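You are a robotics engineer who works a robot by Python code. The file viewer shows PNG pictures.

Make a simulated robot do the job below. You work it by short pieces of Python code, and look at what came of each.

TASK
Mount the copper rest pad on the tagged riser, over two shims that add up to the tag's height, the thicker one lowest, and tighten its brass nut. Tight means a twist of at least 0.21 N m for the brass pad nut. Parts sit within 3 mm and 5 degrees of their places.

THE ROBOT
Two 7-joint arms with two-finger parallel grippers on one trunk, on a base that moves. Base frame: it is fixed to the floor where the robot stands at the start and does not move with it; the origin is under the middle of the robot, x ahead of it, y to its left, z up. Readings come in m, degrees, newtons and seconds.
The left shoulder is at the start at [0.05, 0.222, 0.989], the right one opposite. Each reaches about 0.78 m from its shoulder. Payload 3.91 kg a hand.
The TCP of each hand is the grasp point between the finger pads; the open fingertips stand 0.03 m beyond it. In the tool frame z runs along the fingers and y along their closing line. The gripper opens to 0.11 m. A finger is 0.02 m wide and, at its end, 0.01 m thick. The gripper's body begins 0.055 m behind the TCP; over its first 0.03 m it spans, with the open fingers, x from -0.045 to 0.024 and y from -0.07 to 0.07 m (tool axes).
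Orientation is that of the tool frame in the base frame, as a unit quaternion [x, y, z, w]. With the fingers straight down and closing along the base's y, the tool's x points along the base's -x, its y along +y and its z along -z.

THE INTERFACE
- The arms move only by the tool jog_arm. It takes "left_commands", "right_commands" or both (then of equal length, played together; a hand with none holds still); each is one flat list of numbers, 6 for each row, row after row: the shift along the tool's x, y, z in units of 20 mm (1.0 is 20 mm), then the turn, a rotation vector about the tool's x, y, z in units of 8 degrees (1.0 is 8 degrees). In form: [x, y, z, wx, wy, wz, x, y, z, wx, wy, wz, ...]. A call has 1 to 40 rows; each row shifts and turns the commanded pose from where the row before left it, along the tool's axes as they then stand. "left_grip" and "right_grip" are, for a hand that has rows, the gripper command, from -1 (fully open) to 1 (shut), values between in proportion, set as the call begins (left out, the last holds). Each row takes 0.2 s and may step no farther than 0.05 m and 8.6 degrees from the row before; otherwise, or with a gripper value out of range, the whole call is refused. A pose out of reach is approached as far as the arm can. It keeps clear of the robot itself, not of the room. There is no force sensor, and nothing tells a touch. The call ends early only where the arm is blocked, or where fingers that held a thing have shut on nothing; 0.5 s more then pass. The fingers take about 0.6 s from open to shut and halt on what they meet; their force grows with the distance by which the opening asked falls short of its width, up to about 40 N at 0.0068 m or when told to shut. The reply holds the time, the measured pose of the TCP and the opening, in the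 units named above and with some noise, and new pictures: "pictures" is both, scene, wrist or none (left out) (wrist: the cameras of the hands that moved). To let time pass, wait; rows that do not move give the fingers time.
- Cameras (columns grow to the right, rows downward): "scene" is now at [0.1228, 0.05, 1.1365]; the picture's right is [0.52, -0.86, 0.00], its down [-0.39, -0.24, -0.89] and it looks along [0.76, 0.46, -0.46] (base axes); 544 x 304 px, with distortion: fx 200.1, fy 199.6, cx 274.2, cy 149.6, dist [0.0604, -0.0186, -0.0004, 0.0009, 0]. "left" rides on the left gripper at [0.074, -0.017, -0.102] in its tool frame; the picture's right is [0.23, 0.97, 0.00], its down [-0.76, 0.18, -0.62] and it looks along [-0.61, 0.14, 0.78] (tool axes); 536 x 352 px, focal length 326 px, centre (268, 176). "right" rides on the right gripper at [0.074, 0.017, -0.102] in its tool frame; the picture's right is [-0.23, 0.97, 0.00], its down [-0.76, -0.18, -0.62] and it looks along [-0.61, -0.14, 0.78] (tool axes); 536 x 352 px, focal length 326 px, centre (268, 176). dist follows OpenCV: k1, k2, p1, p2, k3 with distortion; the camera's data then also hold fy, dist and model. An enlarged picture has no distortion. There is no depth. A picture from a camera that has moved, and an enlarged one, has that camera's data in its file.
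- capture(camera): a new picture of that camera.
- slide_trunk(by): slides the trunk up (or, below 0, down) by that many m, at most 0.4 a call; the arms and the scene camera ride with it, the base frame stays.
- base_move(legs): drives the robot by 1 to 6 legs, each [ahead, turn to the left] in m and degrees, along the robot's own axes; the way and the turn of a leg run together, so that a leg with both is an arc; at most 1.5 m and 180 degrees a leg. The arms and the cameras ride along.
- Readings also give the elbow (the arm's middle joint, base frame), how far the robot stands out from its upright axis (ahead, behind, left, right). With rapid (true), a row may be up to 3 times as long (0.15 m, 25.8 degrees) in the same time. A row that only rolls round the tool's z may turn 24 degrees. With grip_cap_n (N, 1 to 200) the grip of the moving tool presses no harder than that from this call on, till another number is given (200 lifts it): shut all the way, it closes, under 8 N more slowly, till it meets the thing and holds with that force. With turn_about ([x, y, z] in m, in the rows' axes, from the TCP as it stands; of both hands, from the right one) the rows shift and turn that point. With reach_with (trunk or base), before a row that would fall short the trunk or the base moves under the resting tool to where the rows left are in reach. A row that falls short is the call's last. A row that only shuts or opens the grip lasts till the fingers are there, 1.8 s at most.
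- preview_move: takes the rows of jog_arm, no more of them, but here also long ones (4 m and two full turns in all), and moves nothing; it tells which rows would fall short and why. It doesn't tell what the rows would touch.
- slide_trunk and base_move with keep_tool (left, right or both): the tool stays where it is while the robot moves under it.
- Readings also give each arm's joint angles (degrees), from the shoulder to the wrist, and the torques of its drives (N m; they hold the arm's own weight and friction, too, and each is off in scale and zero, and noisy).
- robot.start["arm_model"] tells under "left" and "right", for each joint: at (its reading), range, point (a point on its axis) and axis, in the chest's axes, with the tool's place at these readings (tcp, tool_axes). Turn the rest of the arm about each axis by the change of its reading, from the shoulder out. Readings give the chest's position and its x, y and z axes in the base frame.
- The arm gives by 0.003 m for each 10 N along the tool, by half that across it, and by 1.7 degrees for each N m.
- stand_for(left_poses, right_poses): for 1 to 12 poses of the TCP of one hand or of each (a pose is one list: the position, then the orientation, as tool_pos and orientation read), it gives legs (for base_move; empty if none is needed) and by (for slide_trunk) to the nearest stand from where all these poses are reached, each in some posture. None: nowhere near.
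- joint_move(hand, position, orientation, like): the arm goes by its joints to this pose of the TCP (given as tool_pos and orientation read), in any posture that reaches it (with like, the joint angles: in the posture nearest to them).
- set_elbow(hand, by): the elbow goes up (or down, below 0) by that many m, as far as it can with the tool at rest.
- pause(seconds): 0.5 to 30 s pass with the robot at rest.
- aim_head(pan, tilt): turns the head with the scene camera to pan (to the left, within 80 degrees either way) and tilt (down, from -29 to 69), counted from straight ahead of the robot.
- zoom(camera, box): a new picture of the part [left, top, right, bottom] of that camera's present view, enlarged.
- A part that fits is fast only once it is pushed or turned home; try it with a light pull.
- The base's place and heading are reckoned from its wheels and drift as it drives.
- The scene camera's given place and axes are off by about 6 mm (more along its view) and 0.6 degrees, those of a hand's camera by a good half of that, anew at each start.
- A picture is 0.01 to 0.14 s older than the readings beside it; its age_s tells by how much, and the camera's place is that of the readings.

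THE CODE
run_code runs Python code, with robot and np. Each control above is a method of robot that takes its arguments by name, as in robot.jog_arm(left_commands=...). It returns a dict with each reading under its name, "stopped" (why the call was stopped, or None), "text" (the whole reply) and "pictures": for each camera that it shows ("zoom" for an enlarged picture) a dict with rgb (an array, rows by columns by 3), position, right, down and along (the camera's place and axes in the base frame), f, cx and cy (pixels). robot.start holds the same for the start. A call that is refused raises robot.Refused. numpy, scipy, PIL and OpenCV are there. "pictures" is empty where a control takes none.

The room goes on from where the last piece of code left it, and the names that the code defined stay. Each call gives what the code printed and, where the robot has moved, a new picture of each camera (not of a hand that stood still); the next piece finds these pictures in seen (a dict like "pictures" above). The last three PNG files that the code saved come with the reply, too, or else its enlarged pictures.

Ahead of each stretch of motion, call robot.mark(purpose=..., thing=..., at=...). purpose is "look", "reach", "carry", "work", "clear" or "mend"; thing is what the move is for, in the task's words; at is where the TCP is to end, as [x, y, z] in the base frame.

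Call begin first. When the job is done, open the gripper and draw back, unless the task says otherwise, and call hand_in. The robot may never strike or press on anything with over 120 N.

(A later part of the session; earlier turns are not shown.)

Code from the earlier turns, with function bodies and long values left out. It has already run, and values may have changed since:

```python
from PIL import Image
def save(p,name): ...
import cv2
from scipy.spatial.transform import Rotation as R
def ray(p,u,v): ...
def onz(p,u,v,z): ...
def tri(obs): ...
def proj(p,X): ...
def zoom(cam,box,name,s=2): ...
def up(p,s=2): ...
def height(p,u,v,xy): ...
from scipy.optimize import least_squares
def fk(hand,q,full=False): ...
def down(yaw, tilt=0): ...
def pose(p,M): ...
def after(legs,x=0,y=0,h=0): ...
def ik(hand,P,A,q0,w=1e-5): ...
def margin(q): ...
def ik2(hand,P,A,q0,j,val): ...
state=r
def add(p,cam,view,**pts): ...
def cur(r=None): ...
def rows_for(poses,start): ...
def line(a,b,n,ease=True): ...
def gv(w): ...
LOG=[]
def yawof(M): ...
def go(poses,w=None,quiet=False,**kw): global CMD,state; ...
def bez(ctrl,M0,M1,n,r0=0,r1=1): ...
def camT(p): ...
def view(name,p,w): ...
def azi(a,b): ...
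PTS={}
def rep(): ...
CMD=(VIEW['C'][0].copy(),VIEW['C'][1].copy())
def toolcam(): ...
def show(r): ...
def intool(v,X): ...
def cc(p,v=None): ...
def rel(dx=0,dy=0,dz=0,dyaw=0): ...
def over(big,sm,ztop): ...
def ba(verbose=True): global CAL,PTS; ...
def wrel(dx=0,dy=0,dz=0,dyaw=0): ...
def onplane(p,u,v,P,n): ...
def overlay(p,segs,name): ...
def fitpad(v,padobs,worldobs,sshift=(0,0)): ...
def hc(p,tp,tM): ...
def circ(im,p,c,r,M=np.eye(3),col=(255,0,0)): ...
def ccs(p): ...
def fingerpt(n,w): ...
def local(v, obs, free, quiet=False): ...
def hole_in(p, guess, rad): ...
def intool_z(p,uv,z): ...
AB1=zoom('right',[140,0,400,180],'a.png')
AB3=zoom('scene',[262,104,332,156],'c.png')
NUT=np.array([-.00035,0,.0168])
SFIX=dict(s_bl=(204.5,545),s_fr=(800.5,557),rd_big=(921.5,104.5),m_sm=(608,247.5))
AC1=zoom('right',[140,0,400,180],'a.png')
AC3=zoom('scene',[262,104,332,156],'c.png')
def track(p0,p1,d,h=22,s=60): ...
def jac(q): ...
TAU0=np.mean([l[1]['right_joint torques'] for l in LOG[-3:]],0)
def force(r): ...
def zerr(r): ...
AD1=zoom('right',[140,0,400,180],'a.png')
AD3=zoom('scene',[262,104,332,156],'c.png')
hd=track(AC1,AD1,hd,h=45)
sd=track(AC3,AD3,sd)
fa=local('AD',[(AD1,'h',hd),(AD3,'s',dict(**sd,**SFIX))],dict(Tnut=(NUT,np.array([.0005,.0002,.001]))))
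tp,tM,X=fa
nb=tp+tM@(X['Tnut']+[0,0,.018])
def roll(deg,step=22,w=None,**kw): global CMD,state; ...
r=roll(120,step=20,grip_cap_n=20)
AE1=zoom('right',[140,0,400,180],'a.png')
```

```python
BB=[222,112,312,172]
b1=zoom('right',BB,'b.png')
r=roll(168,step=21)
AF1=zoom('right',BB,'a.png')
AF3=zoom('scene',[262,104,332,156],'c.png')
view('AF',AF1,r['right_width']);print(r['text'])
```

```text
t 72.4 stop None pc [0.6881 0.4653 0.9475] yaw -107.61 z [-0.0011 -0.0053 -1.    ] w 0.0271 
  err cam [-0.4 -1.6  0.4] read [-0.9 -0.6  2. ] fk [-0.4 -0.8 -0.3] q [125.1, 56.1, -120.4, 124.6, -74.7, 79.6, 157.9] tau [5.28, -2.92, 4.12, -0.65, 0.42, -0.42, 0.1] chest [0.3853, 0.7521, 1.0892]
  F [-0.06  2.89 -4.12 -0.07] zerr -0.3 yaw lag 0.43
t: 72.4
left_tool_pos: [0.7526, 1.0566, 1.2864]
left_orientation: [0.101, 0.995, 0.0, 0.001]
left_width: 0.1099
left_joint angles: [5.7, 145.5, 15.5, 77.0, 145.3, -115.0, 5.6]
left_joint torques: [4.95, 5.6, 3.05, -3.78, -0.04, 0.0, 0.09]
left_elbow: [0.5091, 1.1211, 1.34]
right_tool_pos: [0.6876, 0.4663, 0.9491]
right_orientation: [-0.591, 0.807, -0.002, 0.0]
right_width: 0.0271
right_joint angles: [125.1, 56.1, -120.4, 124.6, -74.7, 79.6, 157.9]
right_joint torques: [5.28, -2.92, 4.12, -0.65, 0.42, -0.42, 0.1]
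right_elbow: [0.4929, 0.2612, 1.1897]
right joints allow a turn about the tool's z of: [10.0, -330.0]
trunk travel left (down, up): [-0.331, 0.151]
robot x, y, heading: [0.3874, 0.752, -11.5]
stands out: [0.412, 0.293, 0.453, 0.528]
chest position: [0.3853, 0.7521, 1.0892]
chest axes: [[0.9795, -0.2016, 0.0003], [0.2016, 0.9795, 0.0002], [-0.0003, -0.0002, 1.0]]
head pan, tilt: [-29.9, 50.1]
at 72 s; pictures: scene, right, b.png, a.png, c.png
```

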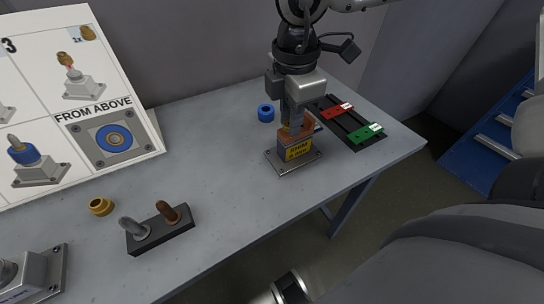

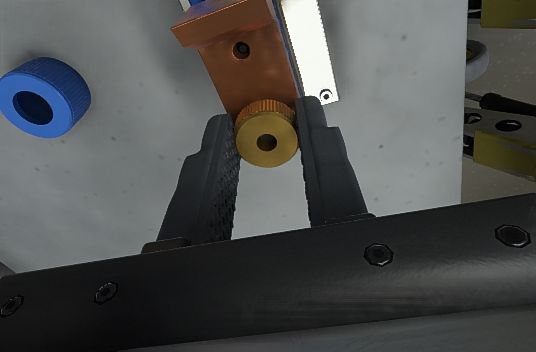

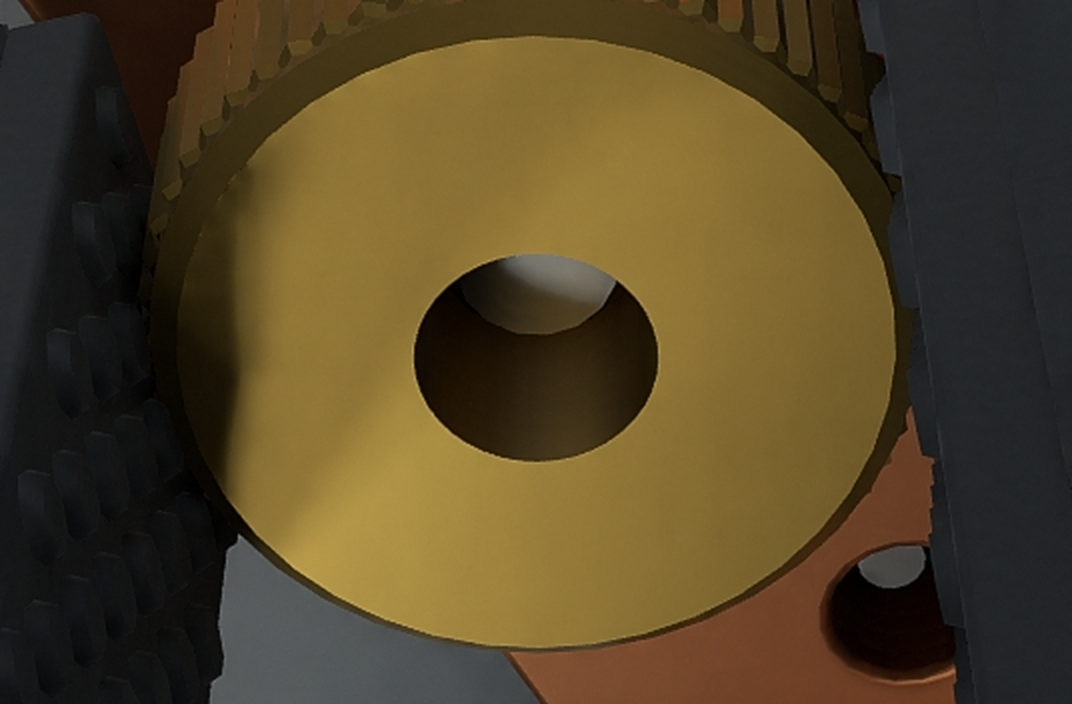

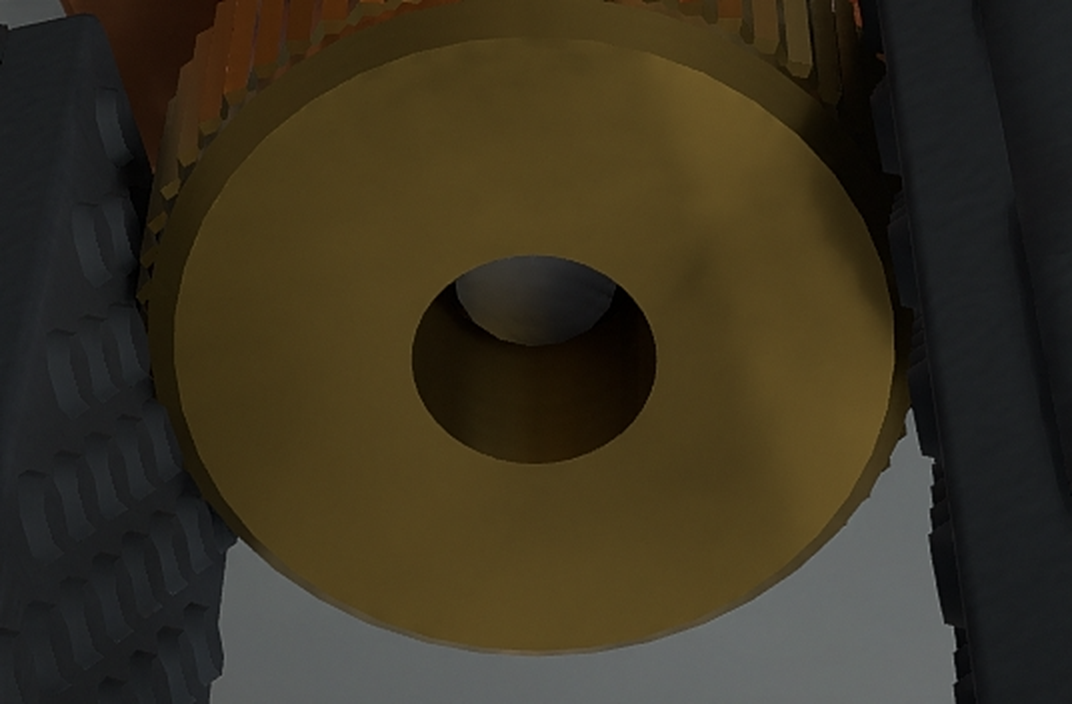

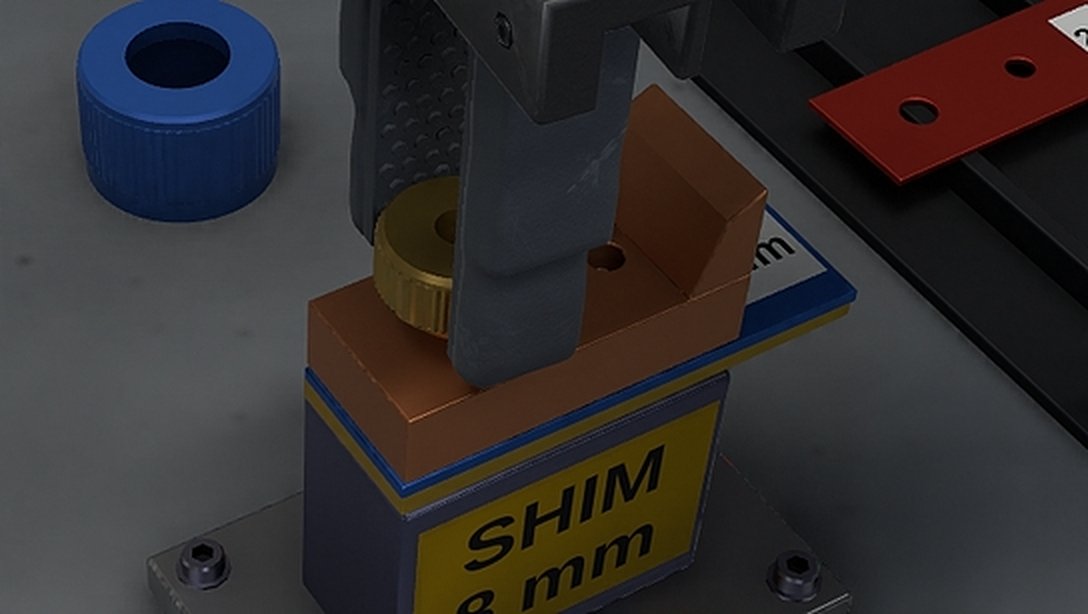

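```python
def screw(deg,dz=0,step=23,w=None,pre=(),**kw):
    # pre: poses played first; then a roll about the tool's z with an advance of dz mm
    base=pre[-1] if len(pre) else CMD
    n=int(np.ceil(abs(deg)/step))
    mk=lambda a,b:(base[0]+[0,0,-dz*a/1000],base[1]@R.from_euler('z',deg*b,degrees=True).as_matrix())
    try: r=go(list(pre)+[mk(i/n,i/n) for i in range(1,n+1)],w=w,**kw)
    except robot.Refused as e:
        print('refused',e);r=go(list(pre)+[mk(1,0)]+[mk(1,i/n) for i in range(1,n+1)],w=w,**kw)
    print('  F',force(r).round(2),'zerr %.1f'%zerr(r),'yaw lag %.2f'%((yawof(cur(r)[1])-yawof(CMD[1])+180)%360-180))
    return r
r=screw(-318,w=0.038,pre=[wrel(0,-.5,1.5),wrel(0,-.5,1.5)])
AG1=zoom('right',BB,'a.png')
AG3=zoom('scene',[262,104,332,156],'c.png')
c,ax=hole_in(AG1,(535,358),112);print(c,ax,intool_z(AG1,c,.0165)*1e3)
```

```text
t 76.0 stop None pc [0.6879 0.4644 0.9463] yaw -149.70 z [ 0.0009  0.0008 -1.    ] w 0.0382 
  err cam [-0.6 -2.  -2.3] read [-0.6  0.3  0.3] fk [ 0.1 -1.4 -1.9] q [110.1, 59.5, -102.8, 124.6, -79.1, 88.1, -158.0] tau [6.23, -1.22, 5.06, -0.81, 0.04, 0.09, 0.06] chest [0.386, 0.7509, 1.0889]
  F [-0.31 -0.42 -0.13 -0.03] zerr -1.9 yaw lag 0.27
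[535.267  342.5237] (217.9130096435547, 243.01861572265625) [ 0.2952  0.2278 16.5   ]
at 76 s; pictures: scene, right, a.png, c.png
```

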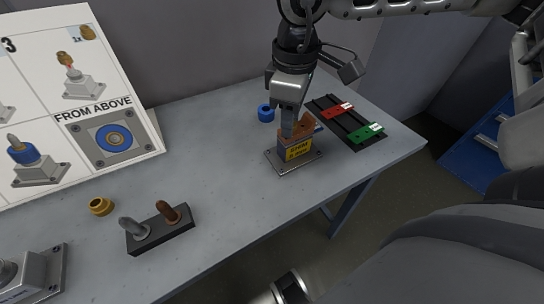

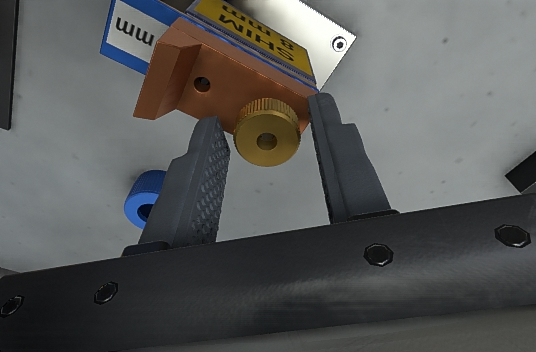

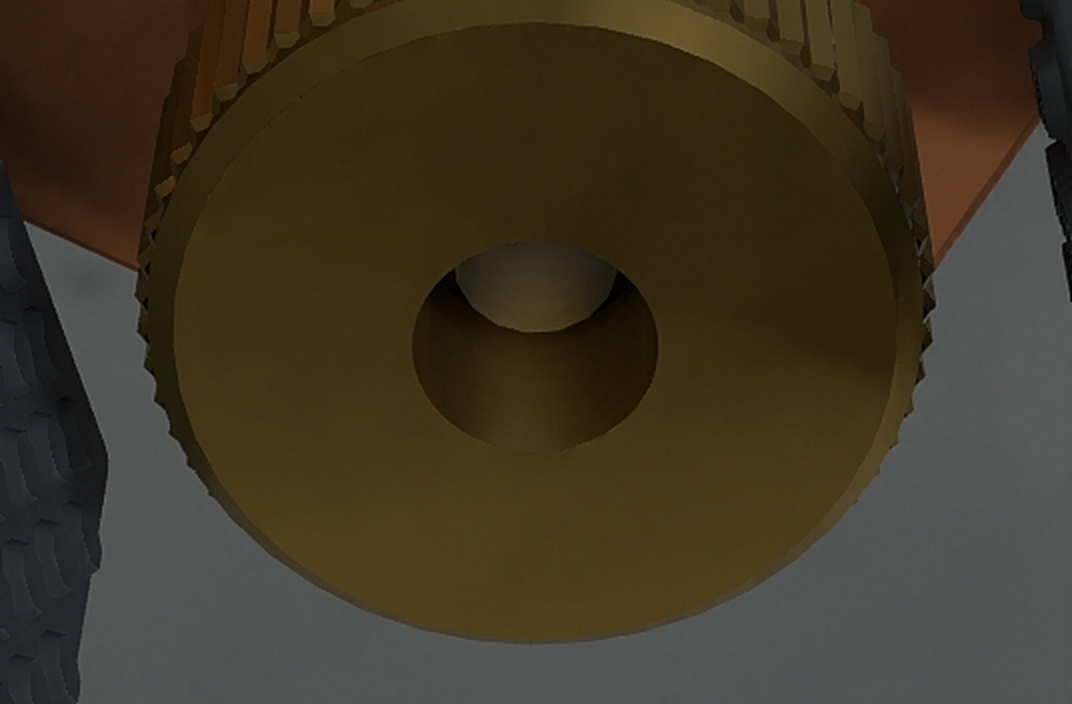

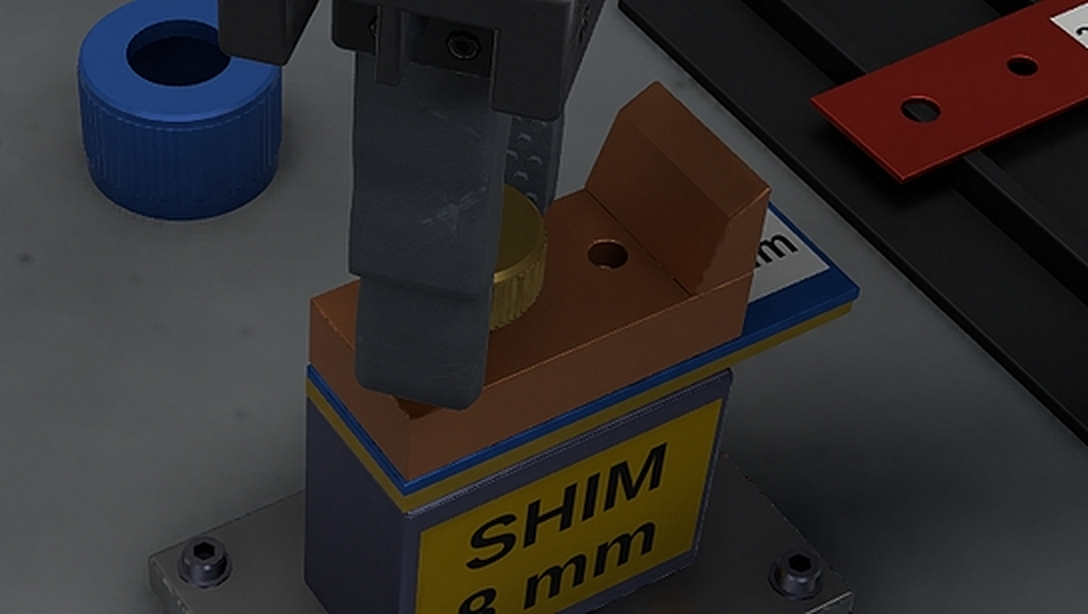

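```python
r=go([CMD],w=0,grip_cap_n=14)
r=screw(320,dz=1.3)
AH1=zoom('right',BB,'a.png')
AH3=zoom('scene',[262,104,332,156],'c.png')
```

```text
t 77.2 stop None pc [0.6881 0.4664 0.9459] yaw -149.79 z [ 0.0018 -0.0001 -1.    ] w 0.0273 
  err cam [-0.4 -0.  -2.7] read [ 0.2 -0.6 -1. ] fk [ 0. -1. -2.] q [110.1, 59.5, -102.8, 124.8, -79.3, 88.0, -157.9] tau [6.16, -1.22, 5.23, -1.13, 0.13, 0.04, -0.01] chest [0.386, 0.7509, 1.0889]
t 80.4 stop None pc [0.6891 0.4651 0.9455] yaw -110.02 z [-0.0004 -0.0031 -1.    ] w 0.0269 
  err cam [ 0.6 -1.3 -1.8] read [-0.2 -0.9 -1.6] fk [-0.6 -0.9 -1.7] q [126.1, 55.8, -121.7, 124.6, -74.3, 78.8, 160.1] tau [5.71, -2.44, 5.22, -2.03, 0.13, 0.07, 0.06] chest [0.3852, 0.7513, 1.0886]
  F [-0.45 -0.03 -0.24 -0.04] zerr -1.7 yaw lag -0.11
at 80 s; pictures: scene, right, a.png, c.png
```

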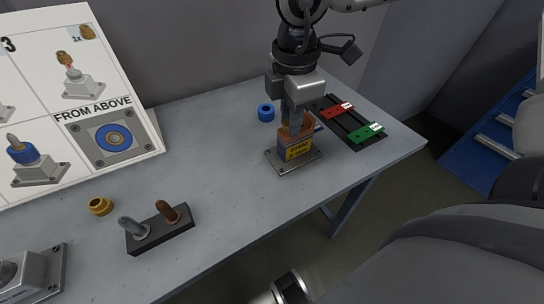

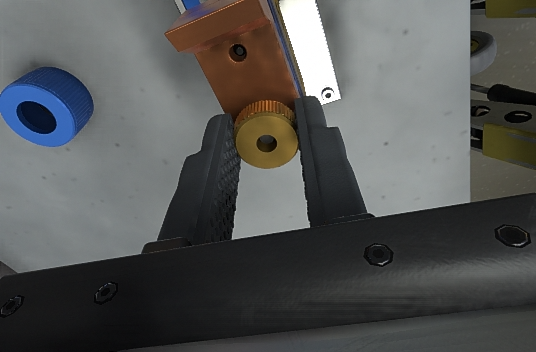

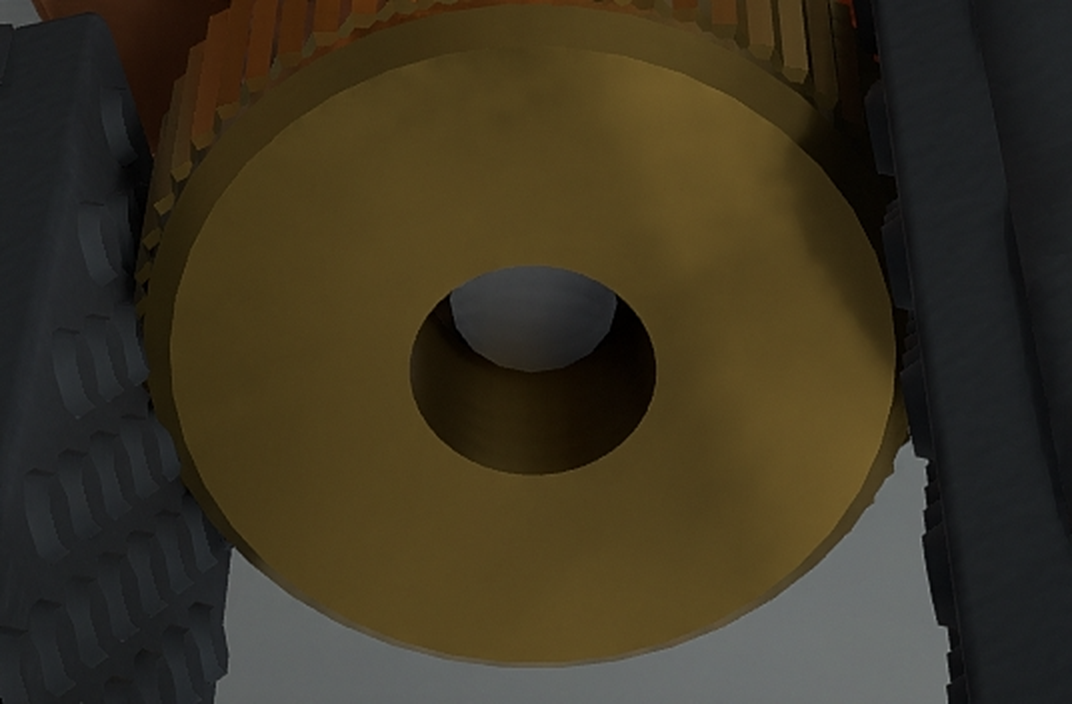

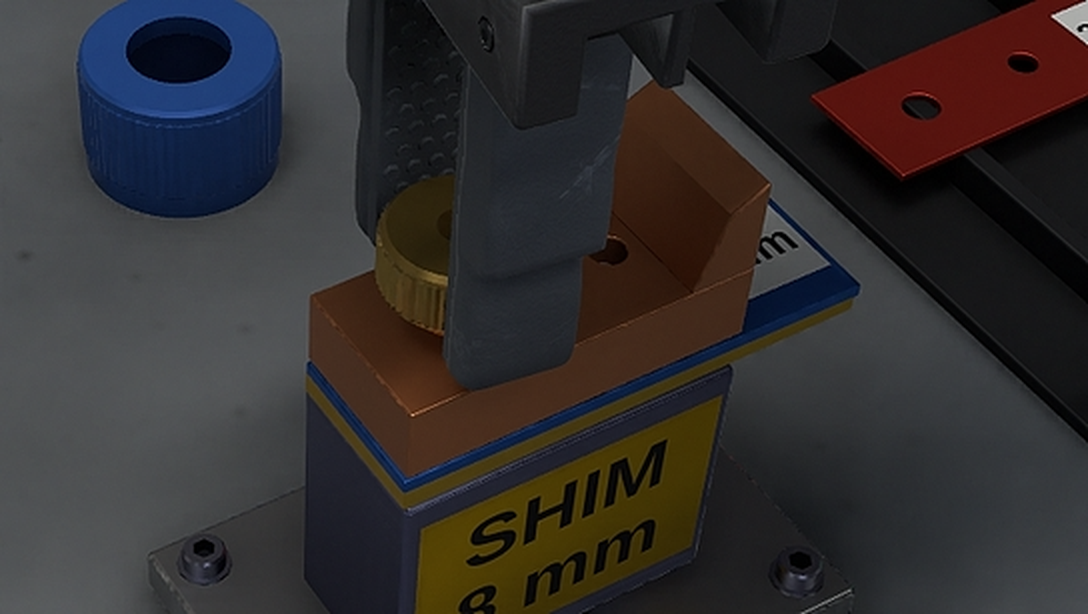

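```python
def regrip(deg=320,cap=14):
    screw(-deg,w=0.038,pre=[CMD,CMD])
    p=zoom('right',BB,'b.png');c,ax=hole_in(p,(535,358),112);o=intool_z(p,c,.016)*1e3;print('nut offset',o)
    assert np.abs(o[:2]).max()<2
    go([CMD],w=0,grip_cap_n=cap)
    return zoom('right',BB,'b.png')
AI0=regrip()
r=screw(320,dz=1.1)
AI1=zoom('right',BB,'a.png')
AI3=zoom('scene',[262,104,332,156],'c.png')
```

```text
t 84.3 stop None pc [0.6887 0.465  0.9441] yaw -149.67 z [ 0.0018 -0.0045 -1.    ] w 0.0378 
  err cam [ 0.2 -1.4 -3.2] read [-0.4 -0.8 -1.6] fk [-1.1 -0.3 -1. ] q [111.1, 59.3, -104.2, 124.8, -79.1, 87.4, -158.0] tau [6.6, -1.03, 5.13, -0.65, 0.11, 0.14, 0.05] chest [0.3851, 0.7517, 1.0897]
  F [-0.78 -0.42  0.83 -0.02] zerr -1.0 yaw lag 0.27
nut offset [-0.4356  0.0323 16.    ]
t 85.5 stop None pc [0.6885 0.4651 0.9442] yaw -149.67 z [ 0.0013 -0.0042 -1.    ] w 0.0277 
  err cam [-0.  -1.4 -3.1] read [-0.7 -0.8 -1.5] fk [-1.1 -0.7 -1.2] q [111.1, 59.4, -104.2, 124.8, -79.1, 87.4, -158.0] tau [6.07, -1.44, 5.18, -0.77, 0.05, 0.09, 0.05] chest [0.3852, 0.7517, 1.0896]
t 88.7 stop None pc [0.6886 0.4649 0.9446] yaw -110.25 z [ 0.004  -0.0042 -1.    ] w 0.0277 
  err cam [ 0.1 -1.5 -1.6] read [-1.2 -1.1 -0.6] fk [-0.9 -1.  -1. ] q [125.6, 56.1, -121.3, 124.9, -74.9, 78.9, 160.6] tau [6.3, -2.53, 4.81, -0.39, 0.51, 0.15, 0.08] chest [0.3854, 0.7515, 1.0895]
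  F [-2.4   0.96  0.45 -0.04] zerr -1.0 yaw lag -0.20
at 89 s; pictures: scene, b.png, a.png, c.png
```

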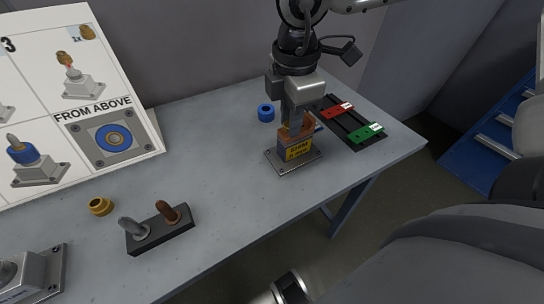

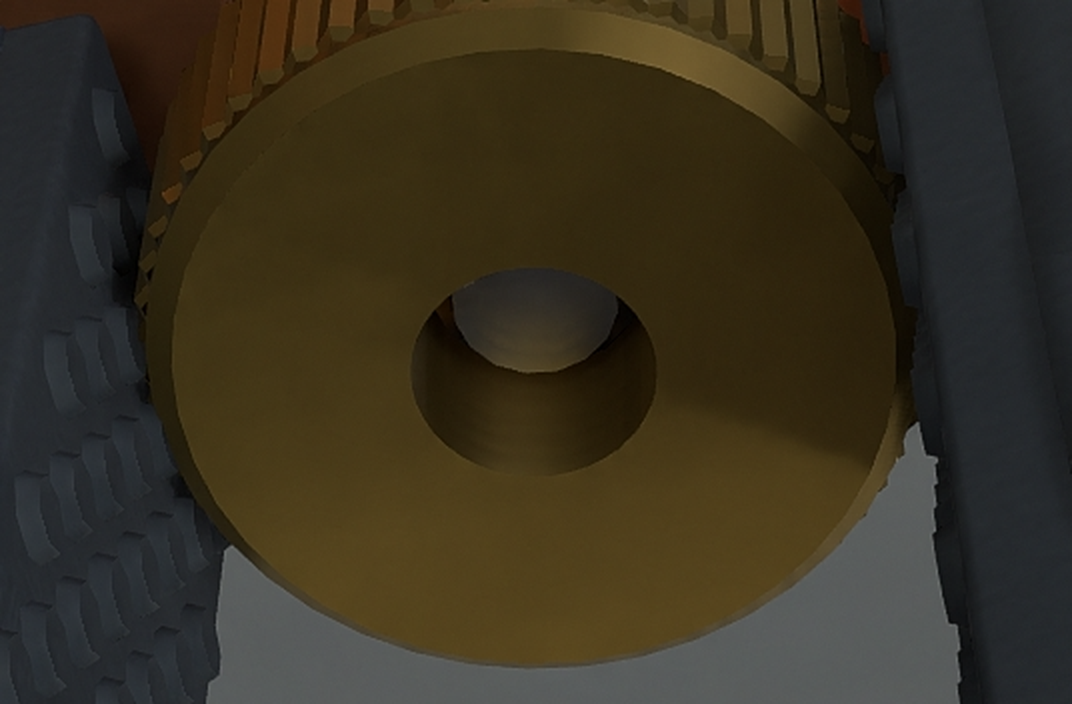

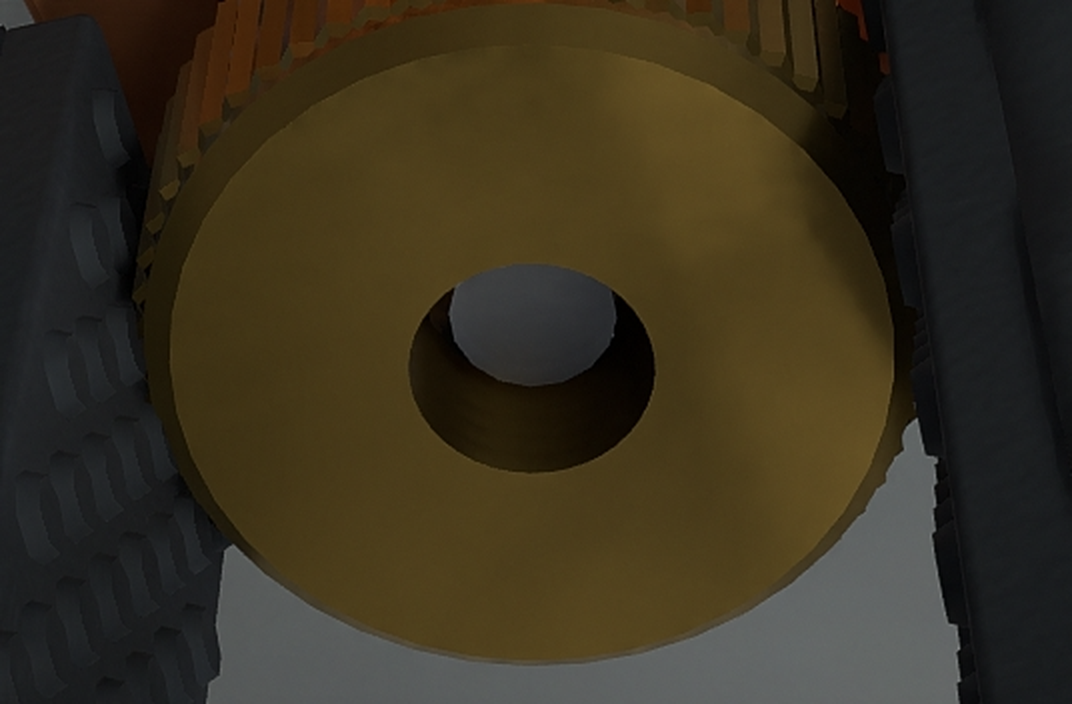

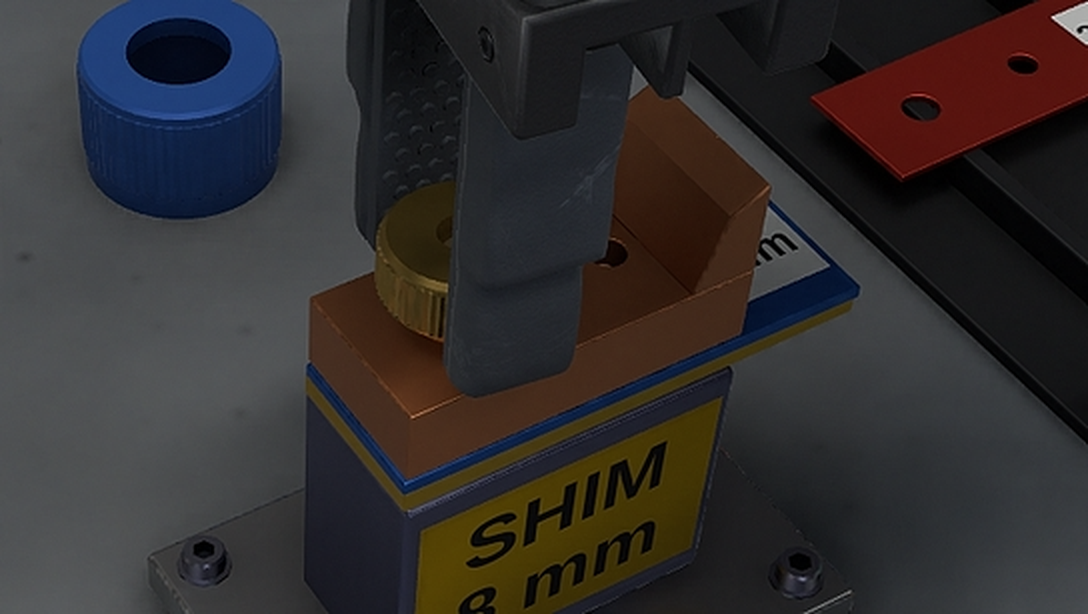

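```python
AJ0=regrip(cap=9)
r=screw(320,dz=1.1)
AJ1=zoom('right',BB,'a.png')
AJ3=zoom('scene',[262,104,332,156],'c.png')
```

```text
t 92.6 stop None pc [0.6891 0.4654 0.9434] yaw -149.71 z [ 0.0009  0.0018 -1.    ] w 0.0383 
  err cam [ 0.6 -1.  -2.8] read [-0.9 -0.2 -2.4] fk [-0.9 -1.  -1.7] q [110.8, 59.6, -104.2, 124.8, -79.3, 87.1, -158.2] tau [6.04, -1.0, 4.73, -0.45, -0.07, 0.01, 0.05] chest [0.3852, 0.7516, 1.0896]
  F [ 0.36 -0.44 -1.5  -0.02] zerr -1.7 yaw lag 0.27
nut offset [-1.22    0.4206 16.    ]
t 93.8 stop None pc [0.6887 0.4657 0.9433] yaw -149.72 z [ 0.0006  0.0018 -1.    ] w 0.0273 
  err cam [ 0.2 -0.7 -2.9] read [-1.3  0.1 -2.6] fk [-1.3 -0.6 -1.8] q [110.8, 59.6, -104.2, 124.9, -79.3, 87.1, -158.1] tau [6.36, -1.47, 5.55, -0.57, 0.08, 0.13, 0.07] chest [0.3852, 0.7517, 1.0896]
t 97.1 stop None pc [0.6885 0.4668 0.9418] yaw -110.31 z [ 0.0027  0.0025 -1.    ] w 0.0269 
  err cam [ 0.   0.3 -3.3] read [ 0.2  0.4 -2.2] fk [-0.5  0.6 -1.4] q [125.2, 56.1, -121.3, 124.9, -75.0, 78.4, 160.6] tau [6.38, -1.55, 4.3, -0.96, 0.18, 0.46, 0.07] chest [0.3854, 0.7518, 1.09]
  F [-2.07 -1.5   0.   -0.04] zerr -1.4 yaw lag -0.36
at 97 s; pictures: scene, b.png, a.png, c.png
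```

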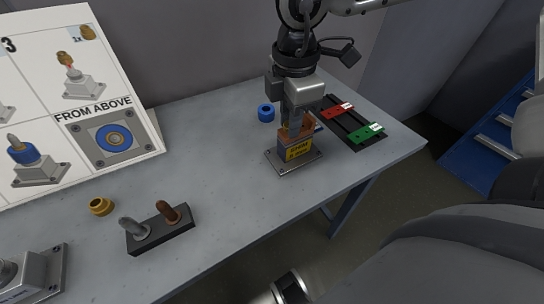

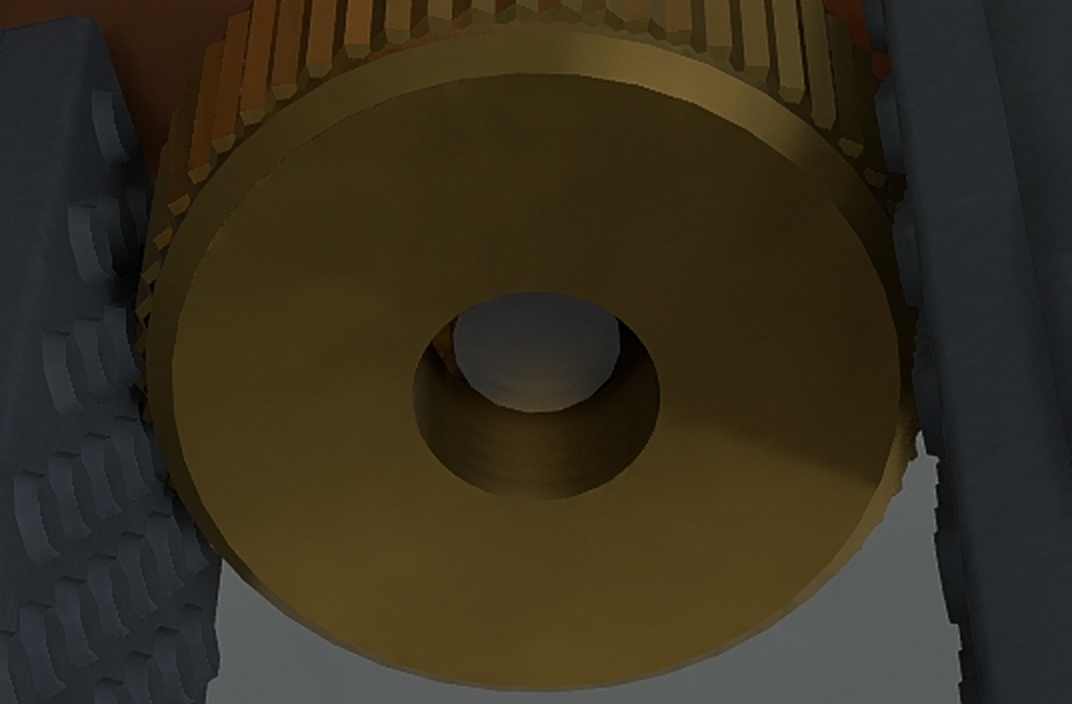

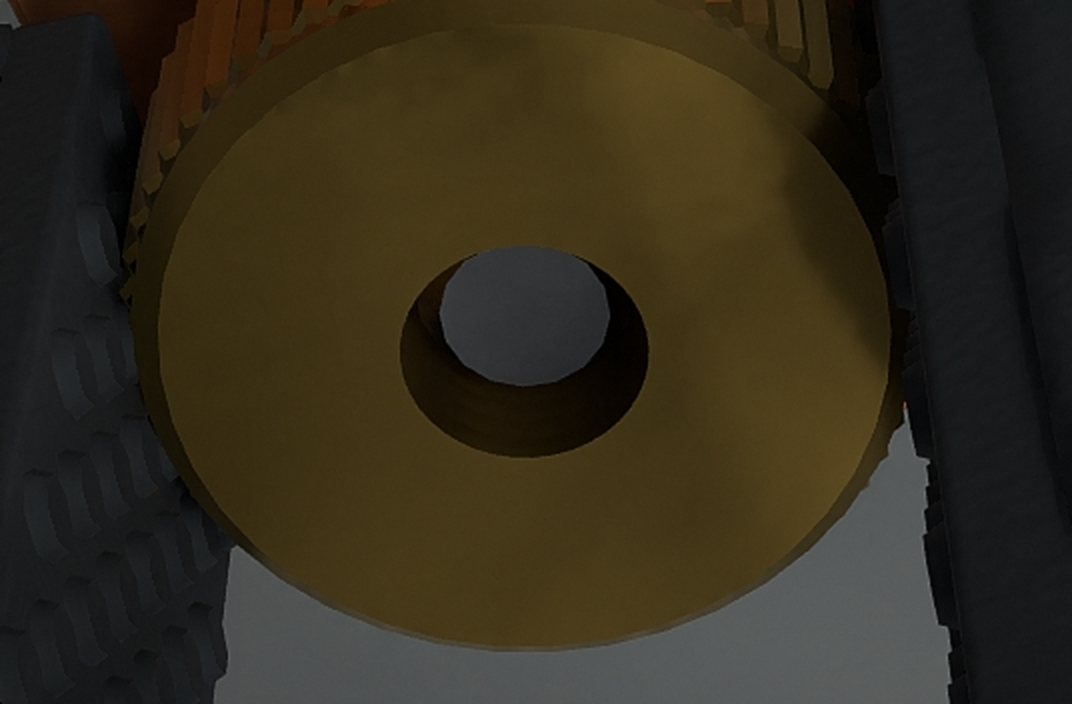

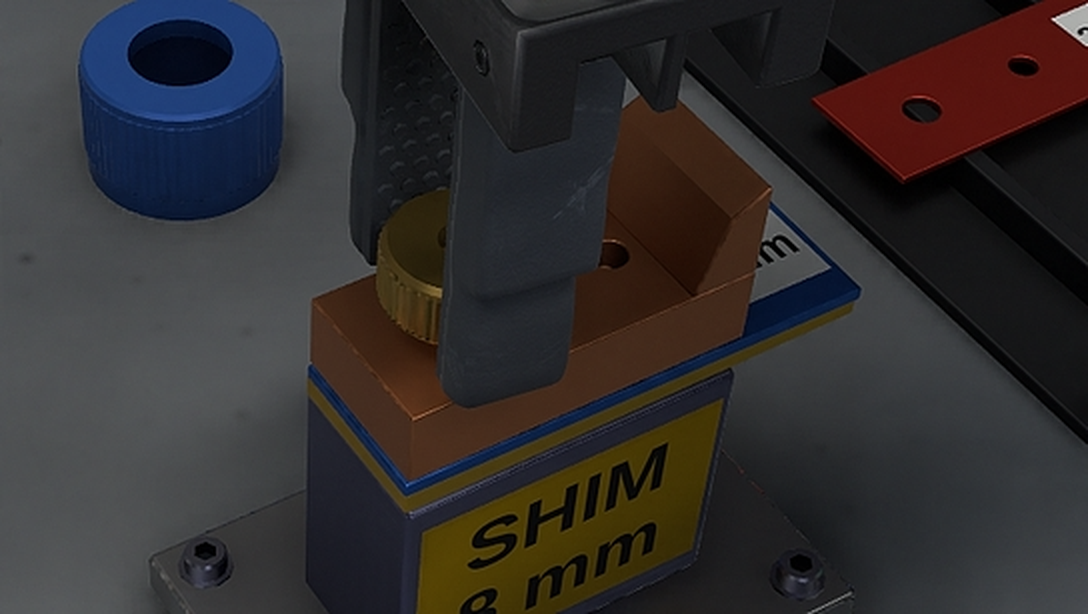

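```python
screw(-320,w=0.038,pre=[CMD,wrel(.5,0,1.2)])
p=zoom('right',BB,'b.png');c,ax=hole_in(p,(535,358),112);o=intool_z(p,c,.016)*1e3;print('nut offset',o,ax)
go([CMD],w=0,grip_cap_n=9)
AK0=zoom('right',BB,'b.png')
for k in range(4):
    r=screw(80,dz=.28,step=20)
    if r['right_joint torques'][6]>.17: break
AK1=zoom('right',BB,'a.png')
AK3=zoom('scene',[262,104,332,156],'c.png')
```

```text
t 100.9 stop None pc [0.6874 0.4664 0.9432] yaw -149.70 z [-0.0024  0.0032 -1.    ] w 0.0379 
  err cam [-1.6 -0.1 -3.1] read [ 0.3 -2.3 -1.1] fk [-0.6 -1.2 -1.9] q [110.7, 59.5, -103.9, 124.6, -79.0, 87.4, -158.3] tau [6.34, -1.35, 5.4, -0.74, 0.01, 0.07, 0.06] chest [0.3859, 0.7512, 1.0885]
  F [-0.13 -0.4   0.58 -0.02] zerr -1.9 yaw lag 0.27
nut offset [ 0.0507  0.2173 16.    ] (208.8657989501953, 245.76007080078125)
t 102.1 stop None pc [0.6873 0.4666 0.9433] yaw -149.70 z [-0.0027  0.0036 -1.    ] w 0.0274 
  err cam [-1.7  0.2 -3. ] read [ 0.2 -2.  -1.1] fk [-1.  -0.8 -1.8] q [110.7, 59.5, -103.9, 124.6, -78.9, 87.4, -158.3] tau [6.31, -1.34, 5.23, -1.29, -0.07, 0.14, 0.05] chest [0.3858, 0.7514, 1.0885]
t 103.5 stop None pc [0.6889 0.4657 0.9444] yaw 130.18 z [-0.0014 -0.0026 -1.    ] w 0.0274 
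  err cam [-0.1 -0.7 -1.6] read [ 0.1  0.1 -2.5] fk [-0.8 -0.1 -2.4] q [113.2, 58.8, -106.9, 124.8, -78.6, 86.1, -78.0] tau [6.1, -1.53, 5.11, -1.36, 0.05, 0.06, 0.13] chest [0.3859, 0.7513, 1.0884]
  F [-0.18 -0.28 -0.18 -0.1 ] zerr -2.4 yaw lag 0.20
t 104.8 stop None pc [0.6894 0.4662 0.9419] yaw 50.16 z [ 0.0013  0.0007 -1.    ] w 0.0274 
  err cam [ 0.4 -0.2 -3.9] read [-0.2  0.2 -2. ] fk [ 0.5 -0.4 -1.2] q [116.8, 58.3, -111.3, 124.7, -77.6, 83.7, 1.4] tau [5.7, -1.17, 4.1, -0.33, 0.03, 0.34, 0.11] chest [0.3864, 0.7513, 1.0901]
  F [-1.1  -1.47 -2.31 -0.07] zerr -1.2 yaw lag 0.05
t 106.0 stop None pc [0.6879 0.4659 0.9424] yaw -29.88 z [ 0.0018  0.     -1.    ] w 0.028 
  err cam [-1.1 -0.5 -3.1] read [ 0.2 -1.1 -3.3] fk [-0.3 -0.4 -1.9] q [121.4, 57.2, -116.8, 124.8, -76.2, 80.9, 80.8] tau [5.85, -2.31, 4.66, -1.46, -0.03, 0.1, 0.15] chest [0.3861, 0.7511, 1.0897]
  F [ 0.07 -0.69 -1.47 -0.11] zerr -1.9 yaw lag 0.09
t 107.5 stop None pc [0.688  0.4653 0.9419] yaw -109.79 z [ 0.001  -0.0038 -1.    ] w 0.027 
  err cam [-1.  -1.2 -3.3] read [ 0.  -1.1 -1.4] fk [-0.3 -0.8 -2.1] q [124.0, 56.4, -120.1, 124.9, -75.6, 79.2, 160.4] tau [5.69, -1.94, 5.15, -1.44, 0.02, 0.08, 0.1] chest [0.3863, 0.7511, 1.0904]
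  F [-0.09 -0.44 -0.75 -0.07] zerr -2.1 yaw lag 0.05
at 108 s; pictures: scene, b.png, a.png, c.png
```

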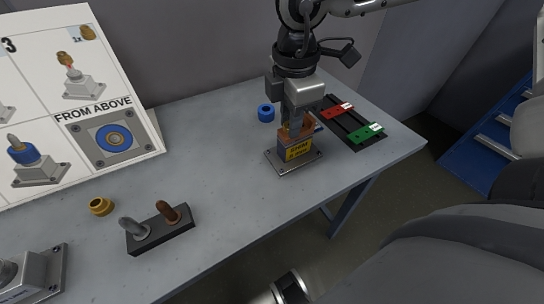

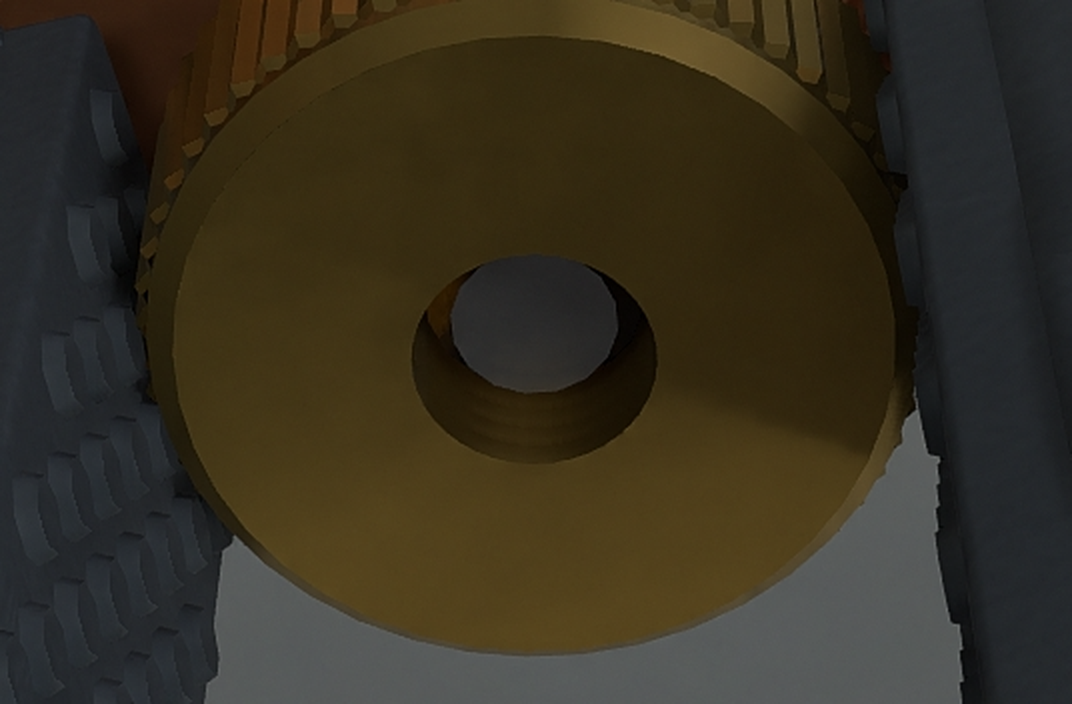

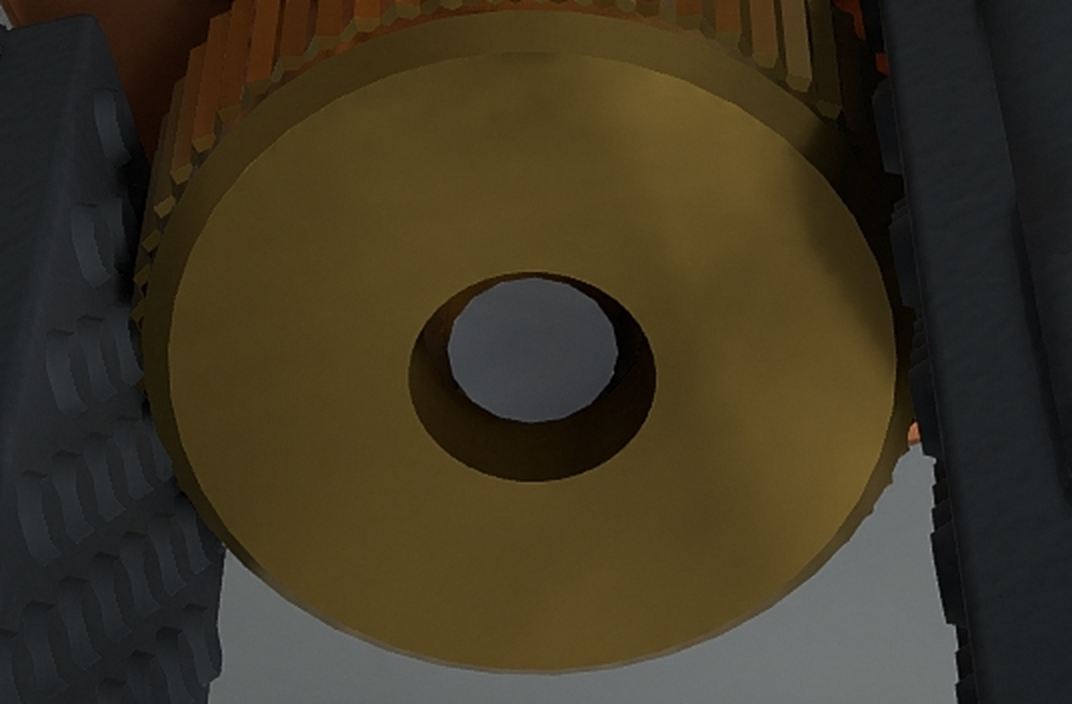

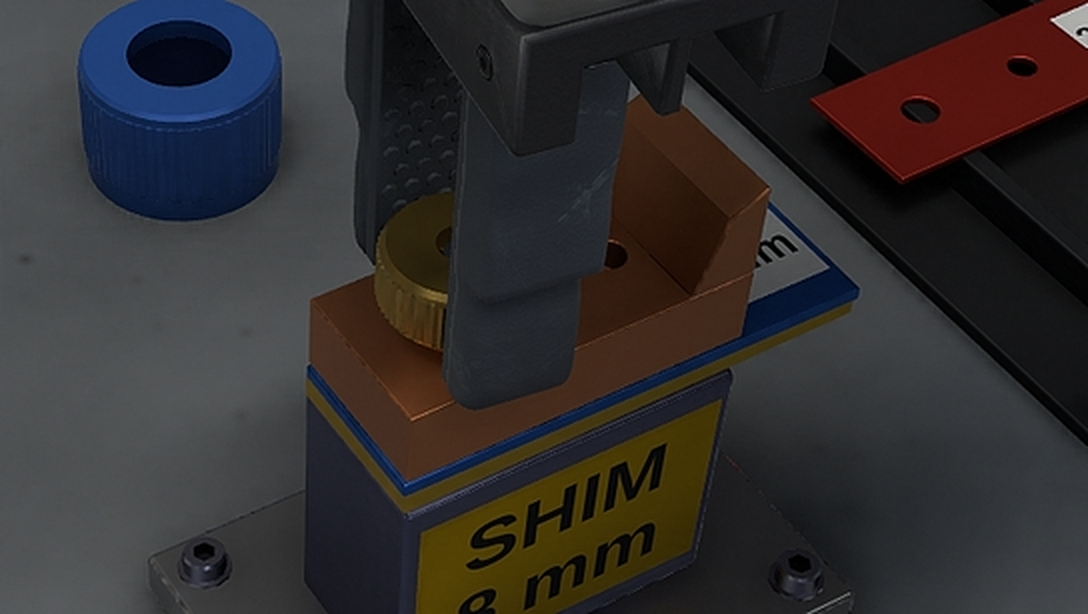

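```python
from scipy.ndimage import map_coordinates as mc
KB=[212,96,322,172]
def knurl(name=None):
    p=zoom('right',KB,name or 'k.png');h=hc(p,np.zeros(3),np.eye(3))
    # centre from the rim of the top face
    g=proj(h,[0,0,.016]);im=p['rgb'].astype(np.float32);gold=cv2.GaussianBlur(im[:,:,1]+im[:,:,0]-2*im[:,:,2],(0,0),1.5)
    c=np.array([0,0,.016])
    for it in range(4):
        pts=[]
        for a in np.linspace(0,2*np.pi,72,endpoint=False):
            rs=np.arange(.003,.006,.00002);P=c+np.outer(rs,[np.cos(a),np.sin(a),0]);uv=np.array([proj(h,x) for x in P[[0,-1]]]);uv=np.linspace(uv[0],uv[1],len(rs))
            k=np.argmax(np.gradient(mc(gold,[uv[:,1],uv[:,0]],order=1)));pts.append(P[k,:2])
        pts=np.array(pts);s=least_squares(lambda x:np.linalg.norm(pts-x[:2],axis=1)-x[2],[c[0],c[1],.0044],loss='cauchy',f_scale=5e-5,x_scale=1e-3);c[:2]=s.x[:2]
    an=np.arange(-45,70,.1);zs=np.arange(.000,.011,.00005)
    A,Zz=np.meshgrid(np.radians(an),zs);P=np.stack([c[0]+.0142*np.cos(A),c[1]+.0142*np.sin(A),c[2]+Zz],-1)-h['position']
    u=h['cx']+h['f']*(P@h['right'])/(P@h['along']);v=h['cy']+h['f']*(P@h['down'])/(P@h['along'])
    strip=cv2.remap(p['rgb'],u.astype(np.float32),v.astype(np.float32),cv2.INTER_LINEAR)
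    print('nut centre',c[:2]*1e3,'bore r',s.x[2]*1e3)
    return np.clip(strip*(120/strip[:,:,0].mean()),0,255).astype(np.uint8)
S=[knurl('b.png')]
r=screw(4,pre=[CMD],w=0,grip_cap_n=22);S.append(knurl())
r=screw(4);S.append(knurl('a.png'))
Image.fromarray(np.vstack(S)).save('c.png')
```

```text
nut centre [-0.8607 -0.1695] bore r 4.382868803453124
t 108.3 stop None pc [0.6883 0.4655 0.943 ] yaw -113.57 z [-0.0012 -0.0034 -1.    ] w 0.0269 
  err cam [-0.7 -1.  -2.1] read [ 0.  -1.1 -1.4] fk [-0.5 -0.8 -2.6] q [124.0, 56.3, -120.2, 124.9, -75.6, 79.2, 164.1] tau [6.8, -2.27, 5.01, -1.77, 0.1, 0.02, 0.29] chest [0.3863, 0.7511, 1.0904]
  F [-0.06 -0.08  0.9  -0.26] zerr -2.6 yaw lag 0.59
nut centre [-0.8389 -0.1734] bore r 4.382201568451956
t 108.8 stop None pc [0.6894 0.4654 0.9425] yaw -117.51 z [ 0.0015 -0.0024 -1.    ] w 0.027 
  err cam [ 0.4 -1.  -2.6] read [ 0.  -1.  -1.4] fk [-0.1 -1.2 -2. ] q [125.3, 55.9, -121.7, 124.8, -75.1, 78.4, 167.9] tau [6.3, -2.6, 4.94, -1.47, 0.14, 0.15, 0.27] chest [0.3863, 0.751, 1.0906]
  F [-0.68 -0.41  0.28 -0.23] zerr -2.0 yaw lag 0.42
nut centre [-0.7892 -0.1818] bore r 4.389328484561269
at 109 s; pictures: scene, right, k.png, a.png, c.png
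```

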